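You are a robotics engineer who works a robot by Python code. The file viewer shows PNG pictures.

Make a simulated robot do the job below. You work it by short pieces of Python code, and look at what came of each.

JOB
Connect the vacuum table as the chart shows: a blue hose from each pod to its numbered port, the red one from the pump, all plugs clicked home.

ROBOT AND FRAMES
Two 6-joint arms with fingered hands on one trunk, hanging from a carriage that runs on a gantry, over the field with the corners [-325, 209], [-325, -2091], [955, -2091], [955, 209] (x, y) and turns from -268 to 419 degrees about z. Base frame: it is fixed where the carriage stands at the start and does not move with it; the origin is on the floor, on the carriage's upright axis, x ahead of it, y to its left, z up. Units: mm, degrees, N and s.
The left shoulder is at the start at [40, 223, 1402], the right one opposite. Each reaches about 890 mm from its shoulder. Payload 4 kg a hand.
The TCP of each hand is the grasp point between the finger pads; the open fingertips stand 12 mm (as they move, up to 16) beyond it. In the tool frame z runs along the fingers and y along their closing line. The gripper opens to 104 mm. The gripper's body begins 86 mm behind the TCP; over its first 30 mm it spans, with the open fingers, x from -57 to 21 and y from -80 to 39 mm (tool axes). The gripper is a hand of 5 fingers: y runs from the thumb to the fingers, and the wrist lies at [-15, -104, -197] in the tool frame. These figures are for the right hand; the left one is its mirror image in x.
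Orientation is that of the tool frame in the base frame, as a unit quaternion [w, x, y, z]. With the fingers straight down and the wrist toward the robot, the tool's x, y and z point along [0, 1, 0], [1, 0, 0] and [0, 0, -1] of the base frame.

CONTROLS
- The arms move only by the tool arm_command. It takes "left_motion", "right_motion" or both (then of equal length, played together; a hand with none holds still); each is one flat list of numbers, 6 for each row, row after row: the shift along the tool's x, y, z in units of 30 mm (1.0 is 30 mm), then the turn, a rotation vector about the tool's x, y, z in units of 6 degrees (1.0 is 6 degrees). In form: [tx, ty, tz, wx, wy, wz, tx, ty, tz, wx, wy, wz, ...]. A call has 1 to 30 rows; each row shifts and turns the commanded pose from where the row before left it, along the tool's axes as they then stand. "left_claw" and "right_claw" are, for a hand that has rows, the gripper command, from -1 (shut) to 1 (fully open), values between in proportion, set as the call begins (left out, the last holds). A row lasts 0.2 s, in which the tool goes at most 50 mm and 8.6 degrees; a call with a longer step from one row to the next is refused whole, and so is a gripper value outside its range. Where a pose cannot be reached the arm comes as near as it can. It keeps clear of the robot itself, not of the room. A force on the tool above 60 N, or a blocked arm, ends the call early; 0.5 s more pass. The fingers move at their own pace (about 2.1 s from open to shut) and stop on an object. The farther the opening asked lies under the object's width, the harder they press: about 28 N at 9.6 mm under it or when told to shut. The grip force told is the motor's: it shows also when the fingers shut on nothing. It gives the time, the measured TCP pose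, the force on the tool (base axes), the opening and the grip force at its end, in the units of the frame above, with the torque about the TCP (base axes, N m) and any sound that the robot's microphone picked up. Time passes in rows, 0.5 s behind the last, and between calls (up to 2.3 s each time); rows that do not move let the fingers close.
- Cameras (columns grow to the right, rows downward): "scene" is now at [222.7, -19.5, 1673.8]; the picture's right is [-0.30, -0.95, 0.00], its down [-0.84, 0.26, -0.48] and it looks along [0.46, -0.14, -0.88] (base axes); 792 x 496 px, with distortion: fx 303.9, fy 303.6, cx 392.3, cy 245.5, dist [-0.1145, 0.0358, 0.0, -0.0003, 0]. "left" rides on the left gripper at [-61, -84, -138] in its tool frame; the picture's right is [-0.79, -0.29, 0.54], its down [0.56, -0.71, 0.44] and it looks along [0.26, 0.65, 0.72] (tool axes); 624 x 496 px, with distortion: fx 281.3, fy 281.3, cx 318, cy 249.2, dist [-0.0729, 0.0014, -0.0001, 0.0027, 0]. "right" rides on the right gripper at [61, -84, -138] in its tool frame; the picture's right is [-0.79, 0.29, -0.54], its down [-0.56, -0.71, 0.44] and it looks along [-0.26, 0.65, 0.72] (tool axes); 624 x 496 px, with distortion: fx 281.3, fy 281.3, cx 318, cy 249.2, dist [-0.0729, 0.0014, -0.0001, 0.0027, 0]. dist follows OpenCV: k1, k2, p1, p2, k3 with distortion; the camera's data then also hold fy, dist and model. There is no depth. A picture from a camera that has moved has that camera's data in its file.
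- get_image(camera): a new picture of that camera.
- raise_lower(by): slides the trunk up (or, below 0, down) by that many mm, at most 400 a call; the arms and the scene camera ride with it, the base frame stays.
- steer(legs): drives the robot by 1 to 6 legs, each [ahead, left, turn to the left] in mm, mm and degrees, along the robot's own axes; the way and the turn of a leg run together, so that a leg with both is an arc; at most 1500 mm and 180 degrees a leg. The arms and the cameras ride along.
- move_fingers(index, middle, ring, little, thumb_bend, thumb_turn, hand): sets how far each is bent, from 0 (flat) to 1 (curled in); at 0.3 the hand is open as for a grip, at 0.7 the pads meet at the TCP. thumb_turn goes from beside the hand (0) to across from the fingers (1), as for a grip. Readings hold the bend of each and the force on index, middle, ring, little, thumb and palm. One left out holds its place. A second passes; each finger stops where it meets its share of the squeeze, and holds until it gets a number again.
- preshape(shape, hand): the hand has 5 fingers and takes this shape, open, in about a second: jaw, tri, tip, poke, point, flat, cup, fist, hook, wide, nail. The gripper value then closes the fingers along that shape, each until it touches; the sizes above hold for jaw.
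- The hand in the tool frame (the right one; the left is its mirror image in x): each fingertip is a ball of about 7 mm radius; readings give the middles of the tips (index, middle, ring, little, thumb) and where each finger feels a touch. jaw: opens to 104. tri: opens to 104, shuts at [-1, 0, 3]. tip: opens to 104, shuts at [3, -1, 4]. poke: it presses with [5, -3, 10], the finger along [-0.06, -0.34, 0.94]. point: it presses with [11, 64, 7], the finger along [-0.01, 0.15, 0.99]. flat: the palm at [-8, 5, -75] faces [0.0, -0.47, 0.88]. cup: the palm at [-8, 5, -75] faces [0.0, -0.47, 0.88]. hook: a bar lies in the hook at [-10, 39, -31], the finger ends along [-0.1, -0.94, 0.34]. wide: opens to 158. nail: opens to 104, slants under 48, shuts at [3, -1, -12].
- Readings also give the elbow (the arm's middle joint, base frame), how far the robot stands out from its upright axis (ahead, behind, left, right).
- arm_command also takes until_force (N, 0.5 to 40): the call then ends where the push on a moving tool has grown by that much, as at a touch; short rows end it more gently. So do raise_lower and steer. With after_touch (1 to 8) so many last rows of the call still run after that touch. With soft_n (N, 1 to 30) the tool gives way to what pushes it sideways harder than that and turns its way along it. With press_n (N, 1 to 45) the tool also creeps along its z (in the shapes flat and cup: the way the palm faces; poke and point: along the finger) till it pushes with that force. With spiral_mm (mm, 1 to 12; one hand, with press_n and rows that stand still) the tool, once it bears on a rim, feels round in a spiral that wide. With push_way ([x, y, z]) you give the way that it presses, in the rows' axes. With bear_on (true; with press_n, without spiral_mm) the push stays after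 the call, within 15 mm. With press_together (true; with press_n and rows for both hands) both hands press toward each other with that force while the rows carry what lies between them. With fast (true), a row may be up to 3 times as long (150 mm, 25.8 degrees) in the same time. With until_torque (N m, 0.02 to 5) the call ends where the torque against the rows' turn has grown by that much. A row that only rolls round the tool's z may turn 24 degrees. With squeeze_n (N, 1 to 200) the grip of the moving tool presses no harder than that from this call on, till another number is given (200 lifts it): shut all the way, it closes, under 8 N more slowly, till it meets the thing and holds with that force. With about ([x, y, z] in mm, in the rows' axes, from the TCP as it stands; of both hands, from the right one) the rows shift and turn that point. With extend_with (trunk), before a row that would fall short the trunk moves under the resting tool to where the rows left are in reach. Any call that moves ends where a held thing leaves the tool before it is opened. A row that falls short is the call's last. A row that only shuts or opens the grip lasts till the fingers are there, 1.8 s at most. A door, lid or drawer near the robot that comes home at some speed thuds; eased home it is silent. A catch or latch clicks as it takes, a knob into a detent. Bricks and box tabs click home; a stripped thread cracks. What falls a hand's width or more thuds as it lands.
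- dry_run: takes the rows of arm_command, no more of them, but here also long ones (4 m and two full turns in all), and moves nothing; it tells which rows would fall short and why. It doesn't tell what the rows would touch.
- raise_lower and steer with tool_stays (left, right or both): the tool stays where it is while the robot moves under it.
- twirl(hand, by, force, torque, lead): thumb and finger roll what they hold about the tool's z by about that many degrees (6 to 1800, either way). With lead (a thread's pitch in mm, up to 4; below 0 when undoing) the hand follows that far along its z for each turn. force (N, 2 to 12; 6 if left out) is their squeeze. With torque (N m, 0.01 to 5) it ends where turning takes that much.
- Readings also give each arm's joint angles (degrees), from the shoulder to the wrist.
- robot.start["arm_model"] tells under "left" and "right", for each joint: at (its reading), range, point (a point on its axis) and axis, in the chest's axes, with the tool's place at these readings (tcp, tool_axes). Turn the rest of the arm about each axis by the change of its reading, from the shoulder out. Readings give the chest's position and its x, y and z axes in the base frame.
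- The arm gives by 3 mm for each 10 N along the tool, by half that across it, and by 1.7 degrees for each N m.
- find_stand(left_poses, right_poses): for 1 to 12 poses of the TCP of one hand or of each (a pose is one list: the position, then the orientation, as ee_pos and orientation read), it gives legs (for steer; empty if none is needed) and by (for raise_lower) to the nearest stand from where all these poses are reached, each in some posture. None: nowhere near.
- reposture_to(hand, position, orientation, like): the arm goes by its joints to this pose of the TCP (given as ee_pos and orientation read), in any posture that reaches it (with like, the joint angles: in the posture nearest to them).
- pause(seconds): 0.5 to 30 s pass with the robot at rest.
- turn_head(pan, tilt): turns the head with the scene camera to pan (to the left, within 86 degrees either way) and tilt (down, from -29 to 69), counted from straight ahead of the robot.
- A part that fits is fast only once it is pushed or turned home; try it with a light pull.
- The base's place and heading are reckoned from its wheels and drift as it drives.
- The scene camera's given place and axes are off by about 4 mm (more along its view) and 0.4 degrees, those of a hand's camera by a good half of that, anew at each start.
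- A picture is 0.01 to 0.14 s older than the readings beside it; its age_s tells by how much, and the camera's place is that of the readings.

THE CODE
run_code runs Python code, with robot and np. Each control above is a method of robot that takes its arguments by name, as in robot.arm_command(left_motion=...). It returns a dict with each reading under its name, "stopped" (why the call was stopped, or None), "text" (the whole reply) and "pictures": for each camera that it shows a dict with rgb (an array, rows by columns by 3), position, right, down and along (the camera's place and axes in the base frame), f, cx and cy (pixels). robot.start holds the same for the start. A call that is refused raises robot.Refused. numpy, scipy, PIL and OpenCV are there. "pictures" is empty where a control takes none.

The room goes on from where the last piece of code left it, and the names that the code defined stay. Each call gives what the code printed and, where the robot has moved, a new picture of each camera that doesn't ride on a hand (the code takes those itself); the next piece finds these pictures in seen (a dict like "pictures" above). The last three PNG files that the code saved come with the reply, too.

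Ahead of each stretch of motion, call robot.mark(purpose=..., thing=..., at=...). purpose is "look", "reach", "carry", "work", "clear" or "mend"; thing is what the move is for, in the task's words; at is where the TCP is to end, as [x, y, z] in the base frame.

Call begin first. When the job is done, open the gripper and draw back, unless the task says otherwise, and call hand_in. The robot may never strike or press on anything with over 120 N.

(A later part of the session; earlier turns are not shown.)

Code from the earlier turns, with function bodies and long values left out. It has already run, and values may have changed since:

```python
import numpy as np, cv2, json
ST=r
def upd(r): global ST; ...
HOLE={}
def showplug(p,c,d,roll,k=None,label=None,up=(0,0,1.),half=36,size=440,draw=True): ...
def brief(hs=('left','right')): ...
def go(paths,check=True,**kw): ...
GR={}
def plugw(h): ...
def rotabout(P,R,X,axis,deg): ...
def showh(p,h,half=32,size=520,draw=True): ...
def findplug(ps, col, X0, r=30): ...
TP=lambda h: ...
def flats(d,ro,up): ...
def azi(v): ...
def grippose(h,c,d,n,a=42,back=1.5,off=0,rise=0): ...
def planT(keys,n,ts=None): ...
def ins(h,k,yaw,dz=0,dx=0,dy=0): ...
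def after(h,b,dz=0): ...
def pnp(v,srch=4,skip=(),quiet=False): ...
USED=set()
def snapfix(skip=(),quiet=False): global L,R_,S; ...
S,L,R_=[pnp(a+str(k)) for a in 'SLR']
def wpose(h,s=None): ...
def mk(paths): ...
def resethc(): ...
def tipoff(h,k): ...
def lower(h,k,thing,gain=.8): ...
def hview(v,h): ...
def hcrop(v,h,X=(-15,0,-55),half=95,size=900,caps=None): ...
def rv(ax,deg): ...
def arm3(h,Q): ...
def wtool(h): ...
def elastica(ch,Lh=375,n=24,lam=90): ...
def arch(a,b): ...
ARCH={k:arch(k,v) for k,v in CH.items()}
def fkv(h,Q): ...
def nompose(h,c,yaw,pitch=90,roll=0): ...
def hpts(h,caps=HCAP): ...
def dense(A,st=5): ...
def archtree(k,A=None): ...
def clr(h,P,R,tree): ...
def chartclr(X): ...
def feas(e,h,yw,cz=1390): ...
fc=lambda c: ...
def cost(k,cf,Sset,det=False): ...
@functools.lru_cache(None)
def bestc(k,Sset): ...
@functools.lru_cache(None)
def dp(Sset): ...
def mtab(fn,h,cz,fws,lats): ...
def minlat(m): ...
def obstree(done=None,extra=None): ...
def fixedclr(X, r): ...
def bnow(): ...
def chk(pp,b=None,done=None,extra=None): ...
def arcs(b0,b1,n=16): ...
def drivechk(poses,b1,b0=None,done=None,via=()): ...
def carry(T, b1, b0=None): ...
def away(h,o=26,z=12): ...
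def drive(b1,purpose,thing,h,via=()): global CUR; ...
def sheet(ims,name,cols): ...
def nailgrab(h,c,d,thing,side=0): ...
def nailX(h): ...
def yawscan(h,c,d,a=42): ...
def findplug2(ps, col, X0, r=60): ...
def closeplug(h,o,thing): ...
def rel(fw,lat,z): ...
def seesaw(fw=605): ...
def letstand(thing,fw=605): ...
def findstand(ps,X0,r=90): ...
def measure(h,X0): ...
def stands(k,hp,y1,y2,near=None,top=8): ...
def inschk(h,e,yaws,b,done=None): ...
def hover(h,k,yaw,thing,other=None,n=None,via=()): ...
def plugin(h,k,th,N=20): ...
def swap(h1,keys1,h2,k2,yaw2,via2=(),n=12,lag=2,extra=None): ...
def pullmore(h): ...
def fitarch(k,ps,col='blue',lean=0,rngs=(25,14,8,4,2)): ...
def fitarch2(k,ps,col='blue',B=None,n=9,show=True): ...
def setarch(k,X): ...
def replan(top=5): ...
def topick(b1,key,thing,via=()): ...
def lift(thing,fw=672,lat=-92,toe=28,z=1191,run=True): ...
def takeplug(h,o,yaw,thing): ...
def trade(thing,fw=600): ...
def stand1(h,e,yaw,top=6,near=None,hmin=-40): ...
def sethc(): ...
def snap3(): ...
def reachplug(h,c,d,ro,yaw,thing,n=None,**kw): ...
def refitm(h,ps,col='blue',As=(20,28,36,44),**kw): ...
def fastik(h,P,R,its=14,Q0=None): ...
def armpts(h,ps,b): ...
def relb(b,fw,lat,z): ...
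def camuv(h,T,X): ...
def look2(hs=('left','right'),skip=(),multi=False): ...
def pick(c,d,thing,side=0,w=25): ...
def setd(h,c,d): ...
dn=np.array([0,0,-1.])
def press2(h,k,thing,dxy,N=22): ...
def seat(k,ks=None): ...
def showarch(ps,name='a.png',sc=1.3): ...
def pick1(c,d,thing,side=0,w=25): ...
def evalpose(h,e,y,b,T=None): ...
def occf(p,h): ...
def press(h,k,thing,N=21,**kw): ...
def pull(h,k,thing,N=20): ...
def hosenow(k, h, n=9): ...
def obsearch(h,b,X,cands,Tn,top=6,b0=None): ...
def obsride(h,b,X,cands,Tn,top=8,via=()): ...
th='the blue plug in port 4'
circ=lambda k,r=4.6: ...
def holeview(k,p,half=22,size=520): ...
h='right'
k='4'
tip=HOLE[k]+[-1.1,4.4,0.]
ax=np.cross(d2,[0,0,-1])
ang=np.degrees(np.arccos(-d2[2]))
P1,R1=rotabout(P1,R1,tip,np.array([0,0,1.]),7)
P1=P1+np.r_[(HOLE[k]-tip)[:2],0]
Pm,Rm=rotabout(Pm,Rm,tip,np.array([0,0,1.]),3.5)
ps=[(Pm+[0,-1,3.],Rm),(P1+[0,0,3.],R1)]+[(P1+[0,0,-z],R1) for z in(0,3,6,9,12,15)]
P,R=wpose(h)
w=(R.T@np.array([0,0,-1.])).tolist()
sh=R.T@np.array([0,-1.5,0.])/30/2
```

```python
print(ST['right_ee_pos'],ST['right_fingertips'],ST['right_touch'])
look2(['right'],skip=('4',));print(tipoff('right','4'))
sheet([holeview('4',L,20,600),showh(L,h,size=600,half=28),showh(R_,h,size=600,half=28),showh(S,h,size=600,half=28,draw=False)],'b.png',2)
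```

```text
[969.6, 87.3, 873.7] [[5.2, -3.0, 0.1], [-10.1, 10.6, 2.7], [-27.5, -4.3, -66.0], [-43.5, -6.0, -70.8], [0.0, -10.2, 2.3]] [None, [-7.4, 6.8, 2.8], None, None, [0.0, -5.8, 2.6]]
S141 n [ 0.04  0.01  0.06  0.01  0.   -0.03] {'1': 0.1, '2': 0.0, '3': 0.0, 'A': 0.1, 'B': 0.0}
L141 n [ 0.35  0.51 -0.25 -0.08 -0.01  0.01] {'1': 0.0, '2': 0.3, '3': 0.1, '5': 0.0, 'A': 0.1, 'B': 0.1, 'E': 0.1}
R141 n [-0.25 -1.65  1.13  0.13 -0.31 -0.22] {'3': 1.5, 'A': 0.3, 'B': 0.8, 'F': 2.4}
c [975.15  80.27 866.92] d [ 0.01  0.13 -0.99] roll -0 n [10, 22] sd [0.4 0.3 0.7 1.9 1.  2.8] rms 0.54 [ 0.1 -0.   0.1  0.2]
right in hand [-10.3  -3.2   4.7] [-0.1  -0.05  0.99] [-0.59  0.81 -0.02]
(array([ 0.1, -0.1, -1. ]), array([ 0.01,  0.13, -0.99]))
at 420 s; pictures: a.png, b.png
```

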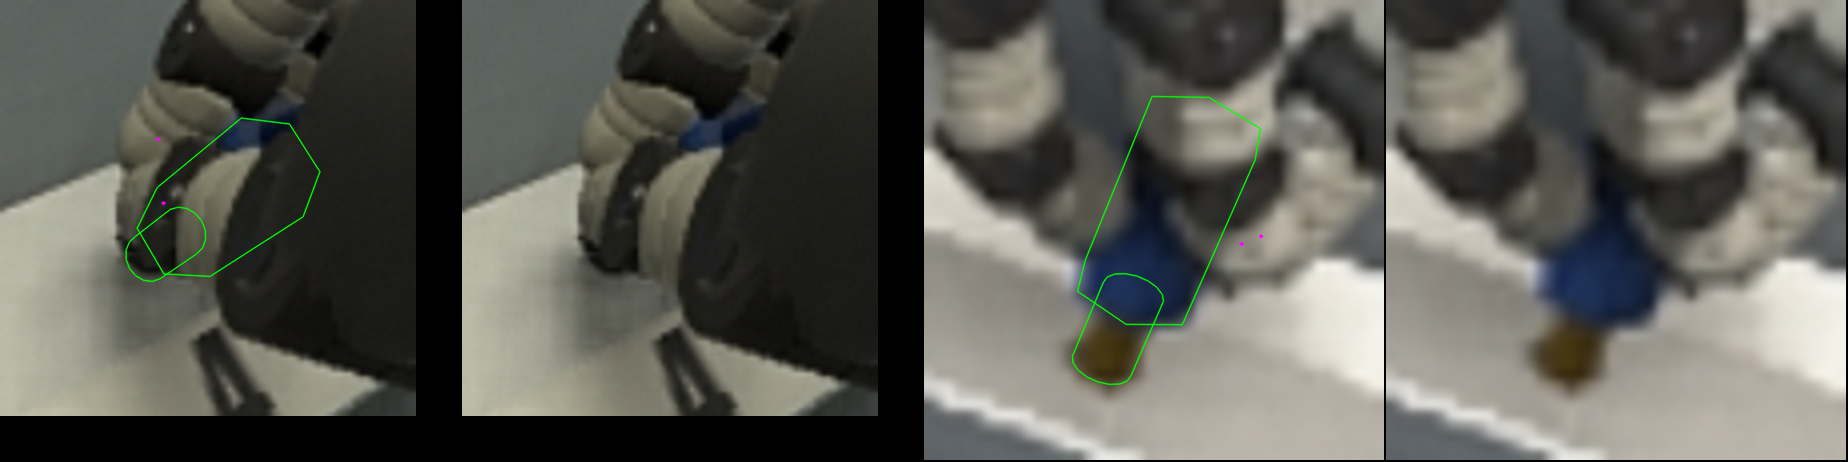

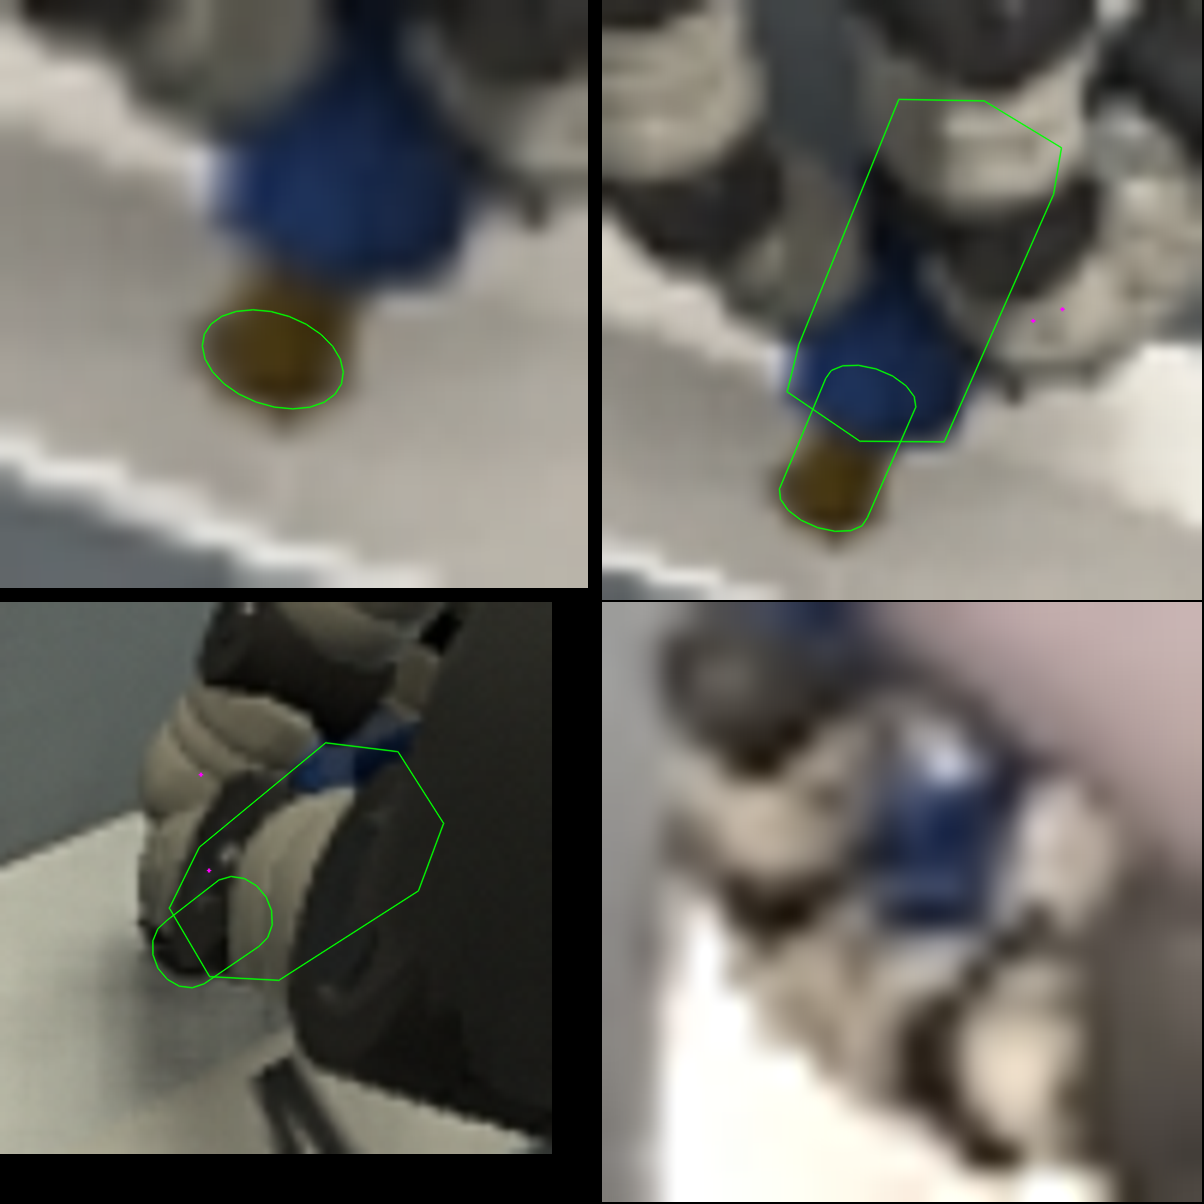

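```python
P,R=wpose(h);c_,d_,u_=plugw(h);tip=c_+d_*27.8;ax=np.cross(d_,[0,0,-1])
P1,R1=rotabout(P,R,tip,ax,4);P1,R1=rotabout(P1,R1,tip,np.array([0,0,1.]),4);P1=P1+np.array([0,-1.8,3.2])
ps=[(P+[0,0,2.5],R),(P1,R1)];chk({h:ps+[(P1+[0,0,-14],R1)]})
robot.mark(purpose='mend',thing=th,at=P1.round(0).tolist())
r=go({h:ps},squeeze_n=17)
look2(['right'],skip=('4',));print(tipoff('right','4'),ST['right_touch'])
sheet([holeview('4',L,20,600),showh(L,h,size=600,half=28),showh(R_,h,size=600,half=28),showh(S,h,size=600,half=28,draw=False)],'b.png',2)
```

```text
right marg [3, 2, 2] J4min 108 J6 -65 -61
   hoses [40, 36, 33] 
   fixed [102, 103, 99]
right err [ 0.6 -0.5 -1.9] 0.2 deg
>> right joints allow a turn about the tool's z of: [0.0, -100.0]
right P [971.3  88.7 874.9] F [0.3, 0.3, 0.7] w 3.7 g 12.1 tips [5.5, -1.4, 2.0] [-0.9, -13.3, 3.2] ff [0.7, 9.8, 0.0, 0.0, 8.8, 0.0] q [-8.8, -8.9, 0.0, 110.5, 14.0, -65.0, -21.8]
S142 n [-0.    0.01  0.11  0.01 -0.   -0.01] {'1': 0.1, '2': 0.1, '3': 0.0, 'A': 0.1, 'B': 0.0}
L142 n [ 0.27  0.61 -0.45 -0.07 -0.03  0.01] {'1': 0.1, '2': 0.2, '3': 0.1, '5': 0.0, 'A': 0.1, 'B': 0.1, 'E': 0.1}
R142 n [-0.89 -0.72 -0.05  0.01  0.02  0.02] {'3': 0.2, 'A': 0.2, 'B': 0.4}
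c [973.92  81.69 869.42] d [ 0.01  0.14 -0.99] roll -13 n [13, 18] sd [0.5 0.4 0.7 2.1 1.5 2.1] rms 0.84 [ 0.  -0.   0.   0.1]
right in hand [-9.  -1.1  4.7] [-0.06  0.02  1.  ] [-0.38  0.92 -0.04]
(array([-1. ,  1.5,  1.5]), array([ 0.01,  0.14, -0.99])) [[1.1, 0.2, -0.6], [-7.9, 5.9, 3.9], None, None, [-2.5, -6.6, 3.2]]
at 420 s; pictures: scene, a.png, b.png
```

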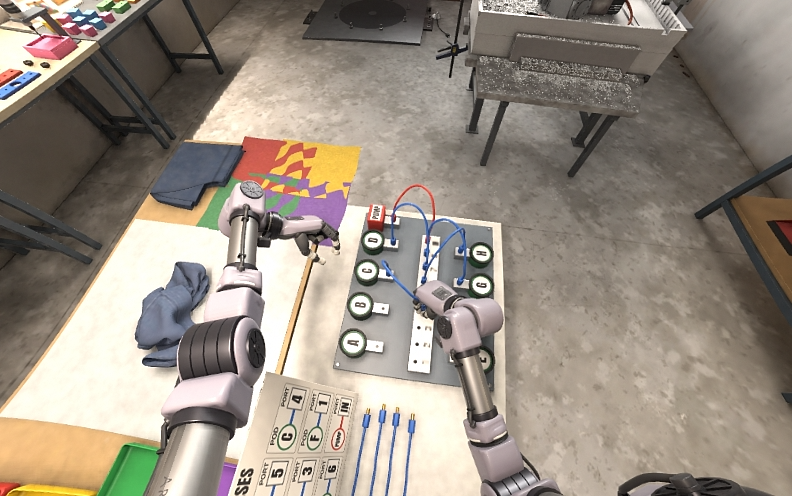

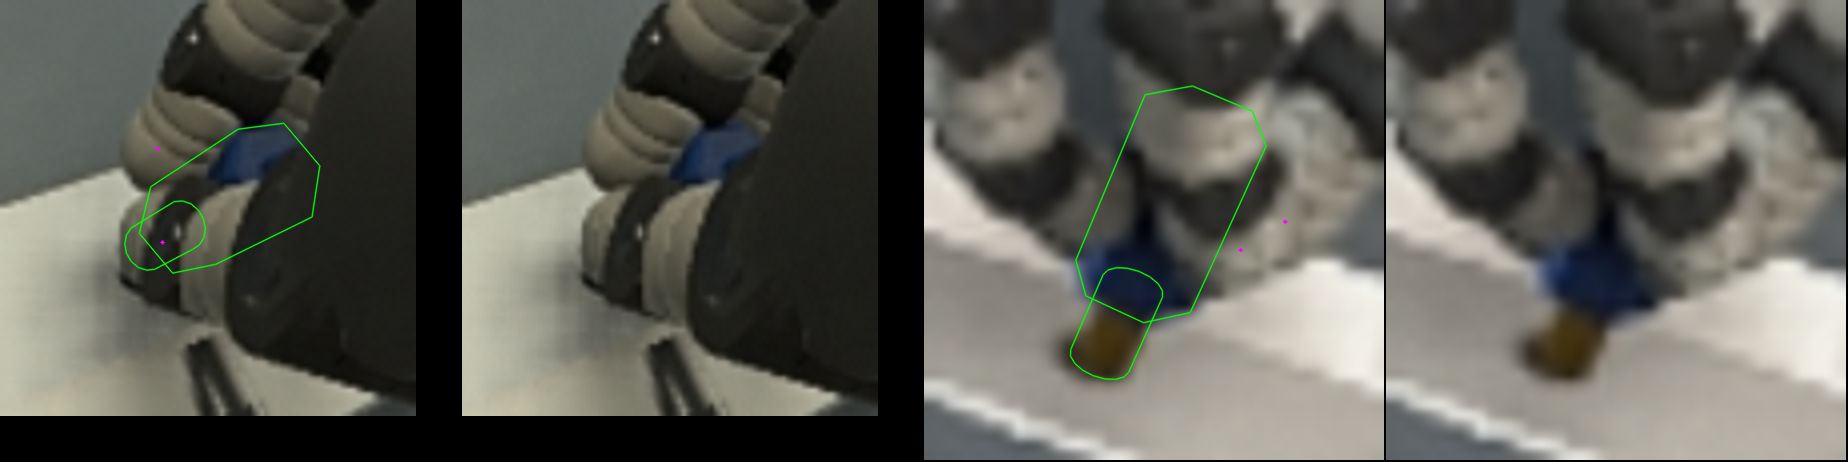

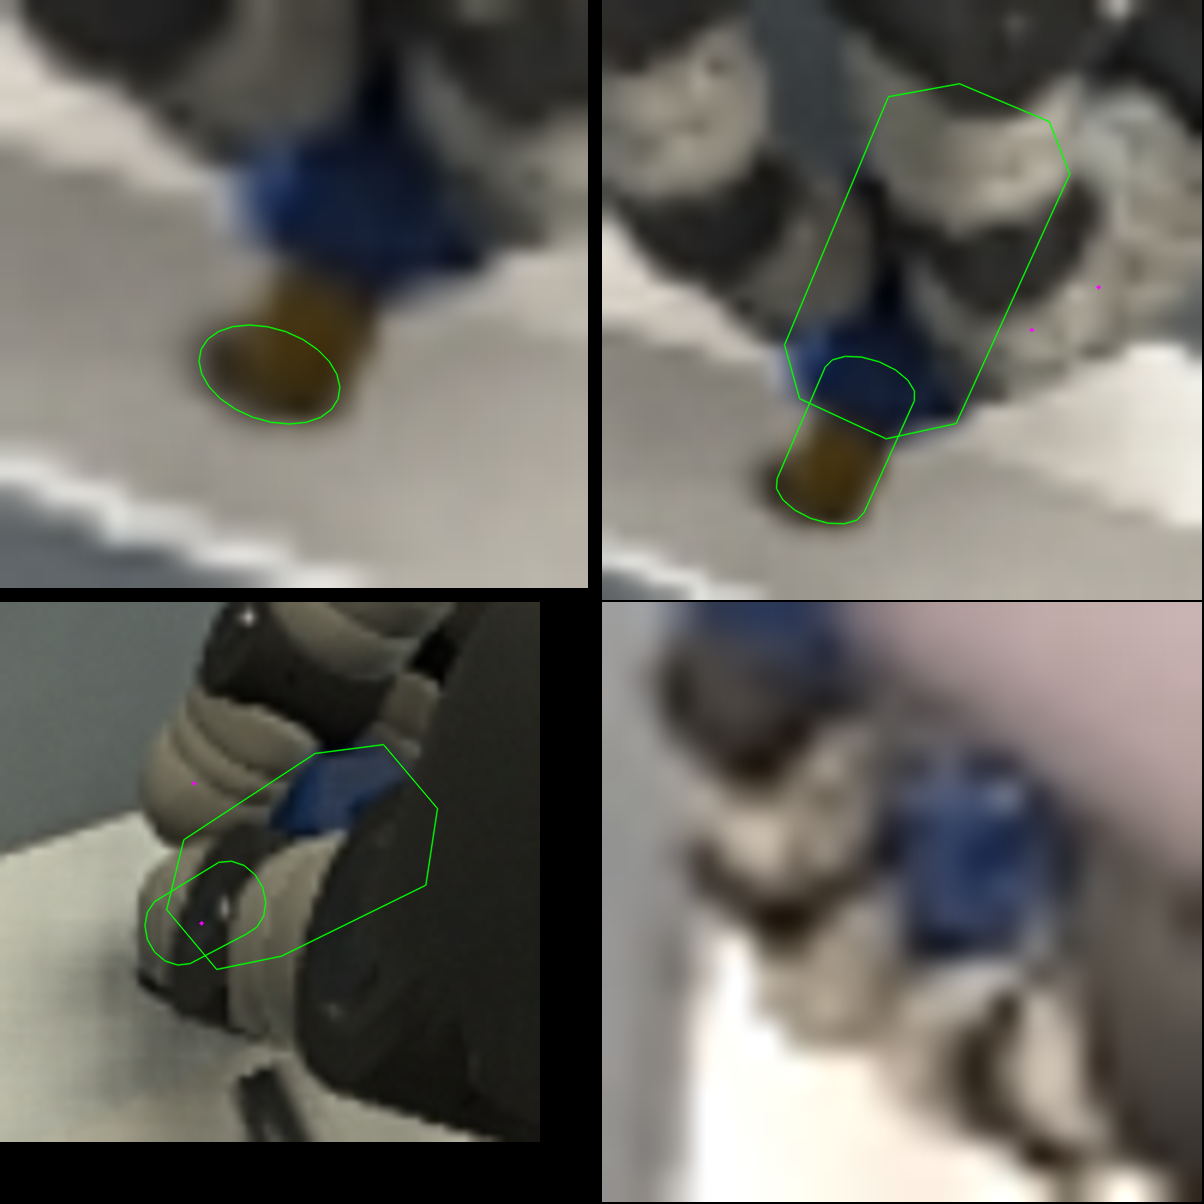

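```python
P,R=wpose(h);P1=P+np.array([1.5,-2.7,0.6])
ps=[(P1,R),(P1,R)]+[(P1+[0,0,-z],R) for z in(2,4,7,10,13)]
robot.mark(purpose='work',thing='push '+th,at=ps[-1][0].round(0).tolist())
r=go({h:ps},until_force=4);print(tipoff(h,k),ST.get('right_touch'))
resethc();snapfix(skip=(k,),quiet=True);sethc();sheet([holeview('4',L,30),holeview('4',R_,30)],'a.png',2)
```

```text
STOPPED: stopped in row 6 (right hand): the force on the tool changed by as much as was asked; the commanded pose now lies on the row's line, as far along as the tool got
right err [1.3 1.3 9.8] 0.2 deg
>> right joints allow a turn about the tool's z of: [0.0, -100.0]
>> stopped in row 6 (right hand): the force on the tool changed by as much as was asked; the commanded pose now lies on the row's line, as far along as the tool got
right P [971.5  86.7 872.8] F [0.6, 0.2, 0.6] w 3.9 g 11.2 tips [5.5, -1.4, 2.0] [-1.8, -12.1, 3.1] ff [0.1, 10.4, 0.1, 0.0, 10.0, 0.0] q [-8.7, -8.1, 0.0, 109.8, 14.7, -64.3, -21.6]
(array([ 1.8,  0.2, -1.1]), array([ 0.01,  0.14, -0.99])) [None, [-8.8, 6.7, 3.5], None, None, [-3.2, -7.1, 2.6]]
at 422 s; pictures: scene, a.png
```

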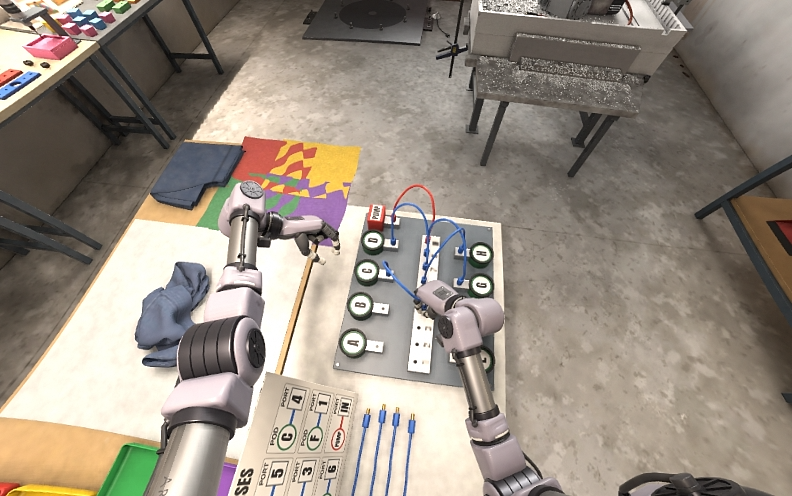

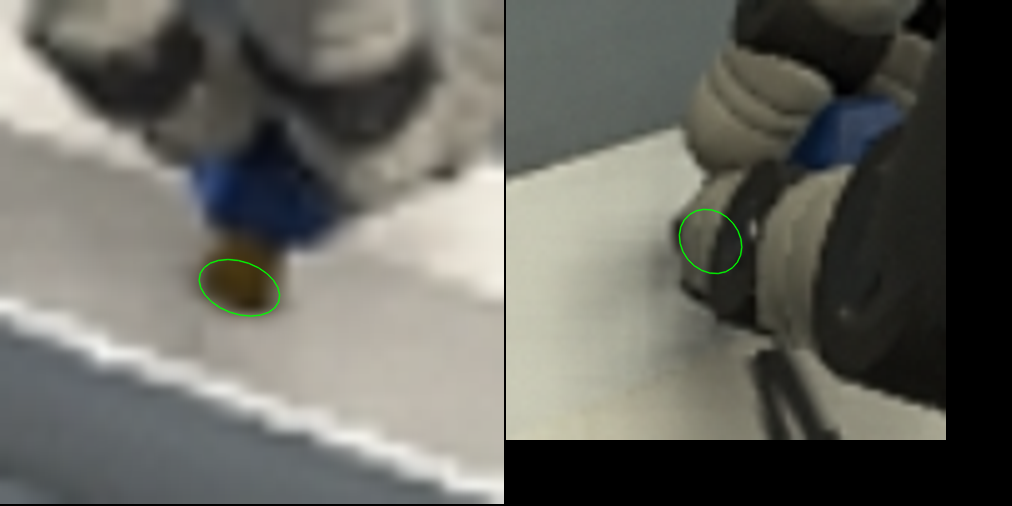

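```python
look2(['right'],skip=('4',));print(tipoff('right','4'),ST['right_touch'])
P,R=wpose(h);tt=np.array([ST['right_touch'][1],ST['right_touch'][4]]);print('pinch',[(P+R@t-HOLE[k]).round(1) for t in tt],R.round(2))
sheet([holeview('4',L,20,600),showh(L,h,size=600,half=28),showh(R_,h,size=600,half=28),showh(S,h,size=600,half=28)],'b.png',2)
```

```text
S144 n [ 0.04  0.01  0.08  0.01  0.01 -0.02] {'1': 0.1, '2': 0.0, '3': 0.0, 'A': 0.1, 'B': 0.0}
L144 n [ 0.32  0.6  -0.34 -0.07 -0.01  0.01] {'1': 0.0, '2': 0.3, '3': 0.1, '5': 0.0, 'A': 0.1, 'B': 0.1, 'E': 0.1}
R144 n [-1.   -1.05  0.38  0.03  0.05 -0.  ] {'3': 0.3, 'A': 0.2, 'B': 0.6}
c [976.95  78.47 863.9 ] d [-0.06  0.04 -1.  ] roll 7 n [13, 17] sd [0.5 0.3 0.8 1.6 1.7 2.8] rms 0.62 [0.1 0.  0.  0.1]
right in hand [-10.6  -1.5   6.1] [-0.08 -0.11  0.99] [-0.5   0.86  0.06]
(array([ 0.1, -4.6, -4.2]), array([-0.06,  0.04, -1.  ])) [None, [-8.8, 6.7, 3.5], None, None, [-3.2, -7.1, 2.6]]
pinch [array([ 6.5,  0.9, 27.1]), array([-7.4, -4.7, 27.5])] [[-0.69  0.73 -0.03]
 [ 0.71  0.68  0.17]
 [ 0.15  0.09 -0.99]]
at 422 s; pictures: a.png, b.png
```

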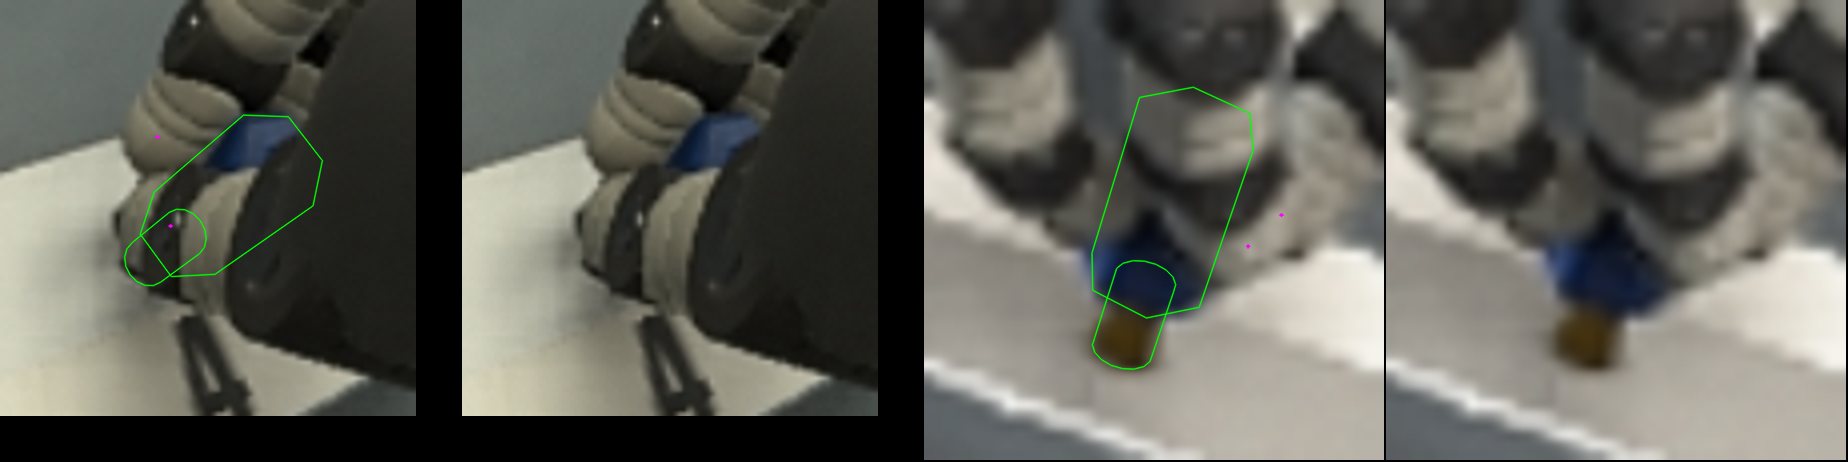

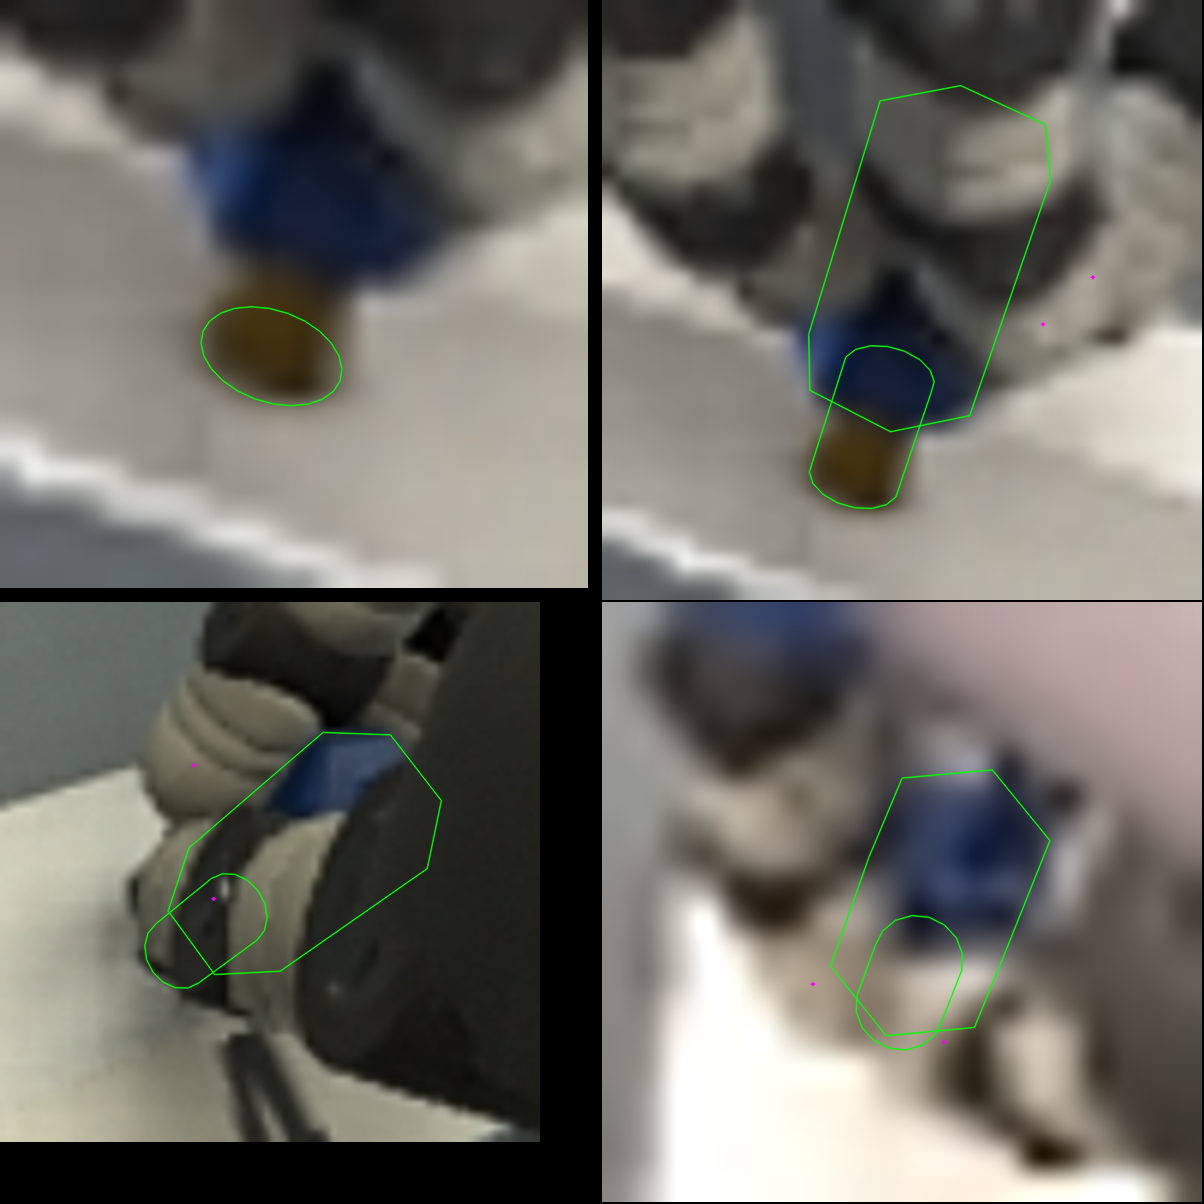

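```python
P,R=wpose(h);w=(R.T@np.array([0,0,-1.])).tolist();sh=R.T@np.array([-1.,4.,0.])/30/4
robot.mark(purpose='work',thing='push '+th,at=(P+[-1,4,-8]).round(0).tolist())
r=upd(robot.arm_command(right_motion=[float(x) for x in list(np.r_[sh,0,0,0])*4+[0.]*12],press_n=3,push_way=w));brief([h]);print(tipoff(h,k),ST.get('right_touch'))
resethc();snapfix(skip=(k,),quiet=True);sethc();sheet([holeview('4',L,30),holeview('4',R_,30)],'a.png',2)
```

```text
right P [969.8  88.8 869. ] F [0.6, -2.7, 2.5] w 4.6 g 16.9 tips [4.6, -2.4, 1.1] [-0.2, -11.7, 3.4] ff [0.1, 13.5, 0.0, 0.0, 15.7, 0.0] q [-8.5, -9.0, 0.0, 109.3, 14.0, -64.0, -22.1]
(array([-1.1, -1.9, -6.8]), array([-0.06,  0.03, -1.  ])) [None, [-8.0, 5.4, 3.0], None, None, [-1.5, -6.9, 2.0]]
at 424 s; pictures: scene, a.png
```

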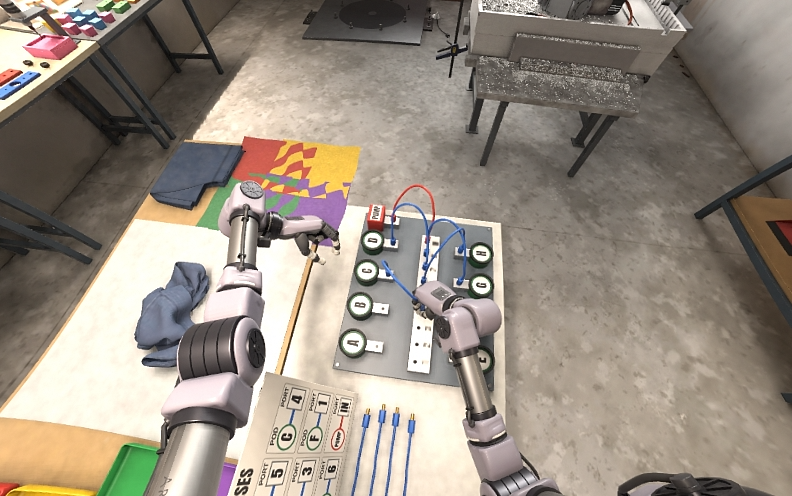

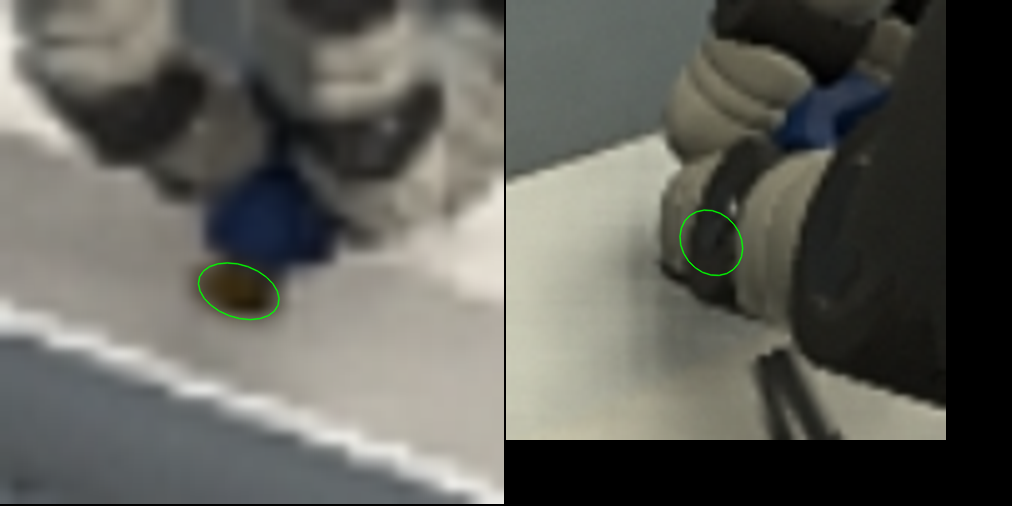

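```python
ok=press2(h,k,th,np.array([-0.3,-1.2]),8);print(ok,ST.get('right_touch'))
resethc();snapfix(skip=(k,),quiet=True);sethc();X=HOLE[k]+[0,0,14.2]
sheet([holeview('4',L,30),showplug(L,X,dn,0,up=(1,0,0),size=500,half=30),showplug(R_,X,dn,0,up=(1,0,0),size=500,half=30)],'a.png',3)
```

```text
right P [971.4  89.9 866.9] F [1.1, 0.1, 7.6] w 4.7 g 17.0 tips [4.6, -2.4, 1.1] [0.4, -12.3, 1.8] ff [0.0, 14.2, 0.1, 0.1, 16.8, 0.0] q [-8.7, -8.7, 0.0, 108.7, 14.3, -63.2, -22.2]
tip (array([ 0.5, -0.7, -9. ]), array([-0.06,  0.04, -1.  ]))
False [None, [-8.0, 5.6, 4.5], None, None, [-2.2, -6.6, 2.4]]
at 425 s; pictures: scene, a.png
```

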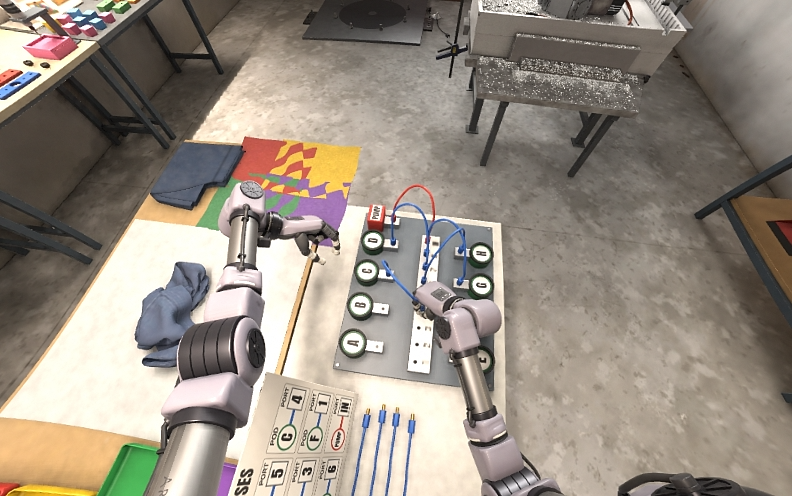

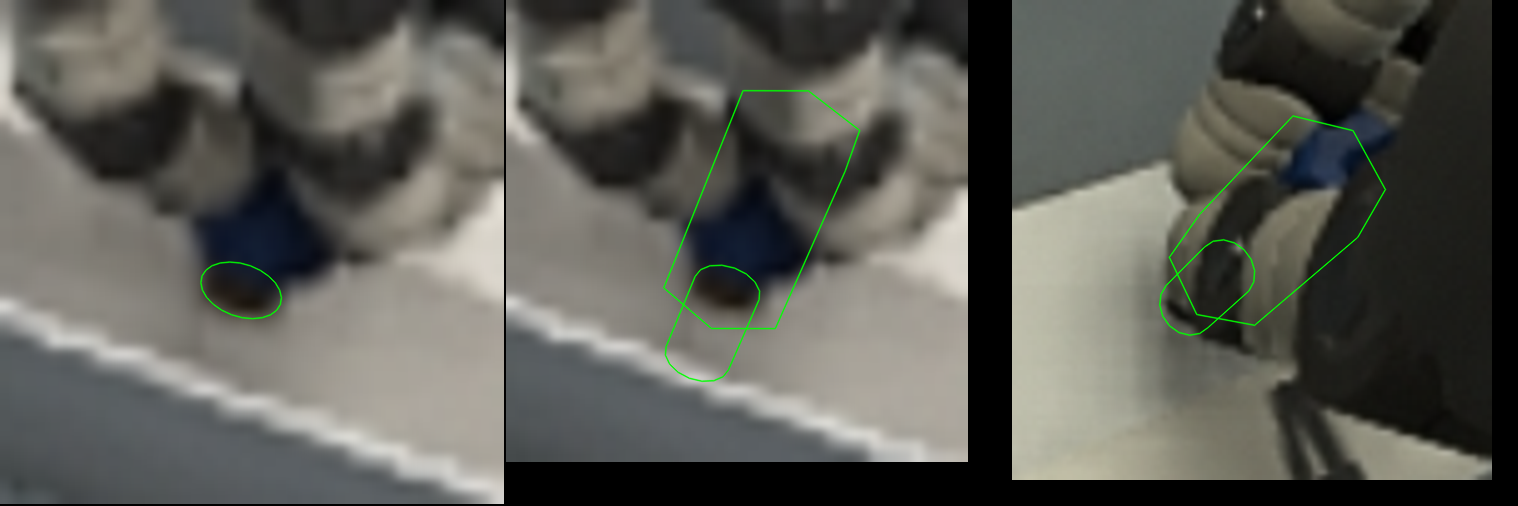

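```python
P,R=wpose(h);w=(R.T@np.array([0,0,-1.])).tolist();u=(P-rel(40,223,0))[:2];u/=np.linalg.norm(u);dxy=-0.09*u*12+[0.3,0.5];print(dxy)
sh=R.T@np.r_[dxy,0.]/30/2
robot.mark(purpose='work',thing='press home '+th,at=(P+np.r_[dxy,-5]).round(0).tolist())
r=upd(robot.arm_command(right_motion=[float(x) for x in list(np.r_[sh,0,0,0])*2+[0.]*18],press_n=20,push_way=w,squeeze_n=24));brief([h]);print('heard' in r['text'],tipoff(h,k),ST.get('right_touch'))
resethc();snapfix(skip=(k,),quiet=True);sethc();X=HOLE[k]+[0,0,14.2]
sheet([holeview('4',L,30),showplug(L,X,dn,0,up=(1,0,0),size=500,half=30),showplug(R_,X,dn,0,up=(1,0,0),size=500,half=30)],'a.png',3)
```

```text
[-0.59 -0.11]
heard snap
right P [968.7  88.4 858.6] F [-2.3, 1.3, 17.7] w 3.4 g 24.3 tips [4.6, -2.5, 0.9] [0.0, -11.7, 2.1] ff [1.1, 18.9, 0.0, 0.0, 28.2, 0.1] q [-8.8, -8.5, 0.0, 107.3, 14.8, -61.4, -22.6]
True (array([ -2.1,  -2.1, -17.3]), array([-0.06,  0.04, -1.  ])) [[3.0, 3.5, -9.9], [-7.8, 6.4, 3.5], None, None, [-0.6, -7.2, 2.0]]
at 427 s; pictures: scene, a.png
```

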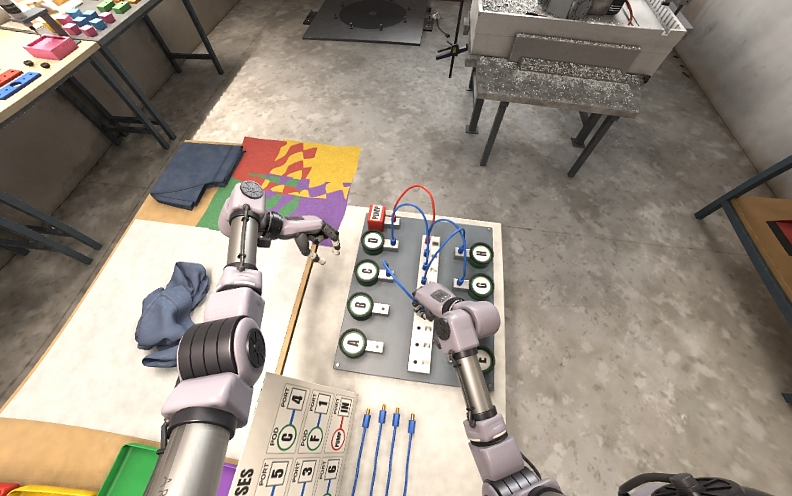

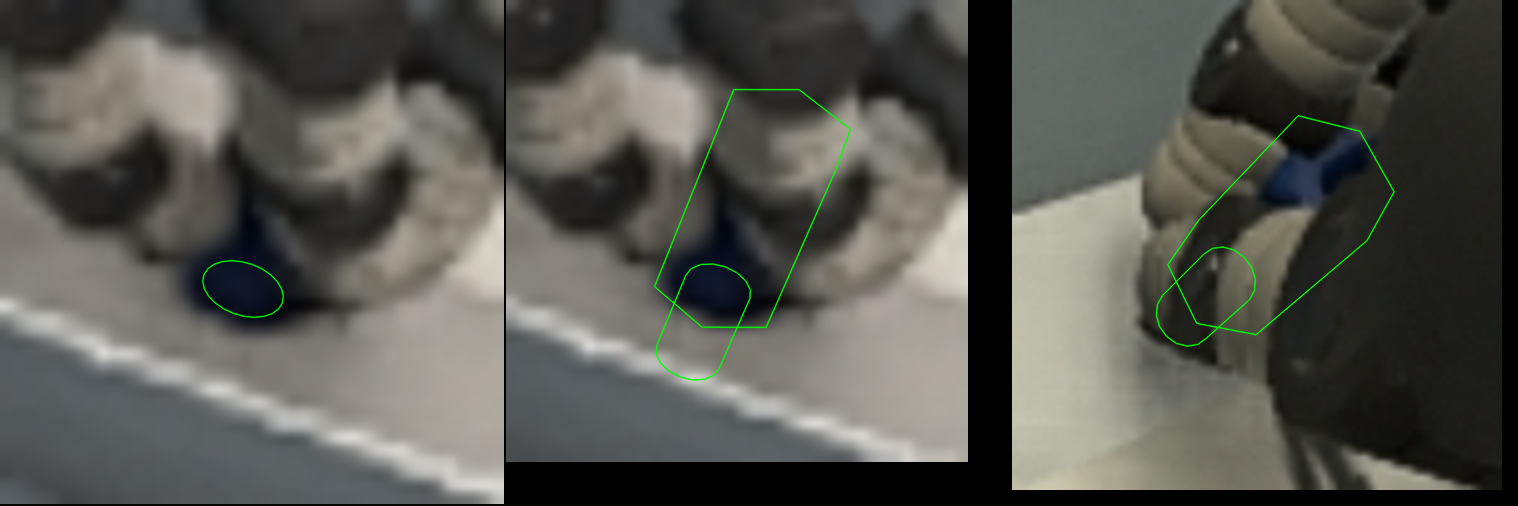

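```python
print(pull('right','4',th));USED.add('4')
resethc();snapfix(quiet=True);sethc()
X=fitarch2('C',[L,R_,S]);setarch('C',X)
XD=fitarch2('D',[L,R_,S],B=ARCH['D'][:-1]);setarch('D',XD)
showarch([L,R_]);replan()
```

```text
right err [-1.3 -1.2 -9.2] 0.3 deg
>> right joints allow a turn about the tool's z of: [0.0, -100.0]
right P [970.4  89.8 859.6] F [3.4, 1.0, -2.9] w 1.9 g 23.3 tips [4.6, -2.5, 0.9] [0.0, -11.7, 2.1] ff [0.0, 17.4, 0.1, 0.0, 22.6, 0.0] q [-8.7, -8.7, 0.0, 107.7, 14.4, -62.3, -22.5]
tip (array([ -0.5,  -0.8, -16.2]), array([-0.06,  0.04, -1.  ]))
-2.9
C lean -40 toward -44 score 2.7
[51, 21, 41]
[[1075.0, 188.0, 869.0], [1071.0, 194.0, 916.0], [1060.0, 198.0, 962.0], [1034.0, 189.0, 1000.0], [1000.0, 165.0, 1017.0], [974.0, 134.0, 998.0], [968.0, 109.0, 959.0], [973.0, 90.0, 916.0], [975.0, 84.0, 869.0]] 377.1602566557648
[43, 40, 30]
[[1180.0, 188.0, 869.0], [1184.0, 191.0, 912.0], [1197.0, 193.0, 953.0], [1210.0, 180.0, 992.0], [1209.0, 142.0, 1010.0], [1190.0, 107.0, 990.0], [1164.0, 90.0, 953.0], [1135.0, 84.0, 913.0], [1110.0, 84.0, 869.0]] 368.93905878906844
7.3 ('B', 'E', 'A', 'F') {'B': np.float64(7.3), 'E': np.float64(12.2), 'A': np.float64(14.5), 'F': np.float64(28.4)}
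B 5
    (3.7, 'left', 15, 0, True, -18, 'clr', 62, 7, 'own', 18, 16, True)
    (3.7, 'left', 0, 0, True, -25, 'clr', 54, 7, 'own', 16, 16, True)
    (3.8, 'left', -15, 0, True, -33, 'clr', 41, 7, 'own', 16, 16, True)
    (3.8, 'left', -30, 0, True, -40, 'clr', 28, 7, 'own', 15, 16, True)
    (5.1, 'left', 45, 0, False, -3, 'clr', 70, 7, 'own', 15, 16, False)
E 3
    (1.0, 'right', 45, 45, True, 77, 'clr', 104, 18, 'own', 17, 13, False)
    (1.1, 'right', 60, 45, True, 84, 'clr', 96, 18, 'own', 18, 13, False)
A 2
    (2.6, 'left', 45, -45, False, -10, 'clr', 77, 18, 'own', 12, 13, False)
    (2.6, 'left', 60, -45, False, -3, 'clr', 79, 18, 'own', 11, 13, False)
F 1
    (0.1, 'right', 45, 75, True, 8, 'clr', 32, 23, 'own', 19, 22, False)
    (0.2, 'right', 45, 60, True, 1, 'clr', 32, 20, 'own', 19, 21, False)
at 428 s; pictures: scene, a.png
```

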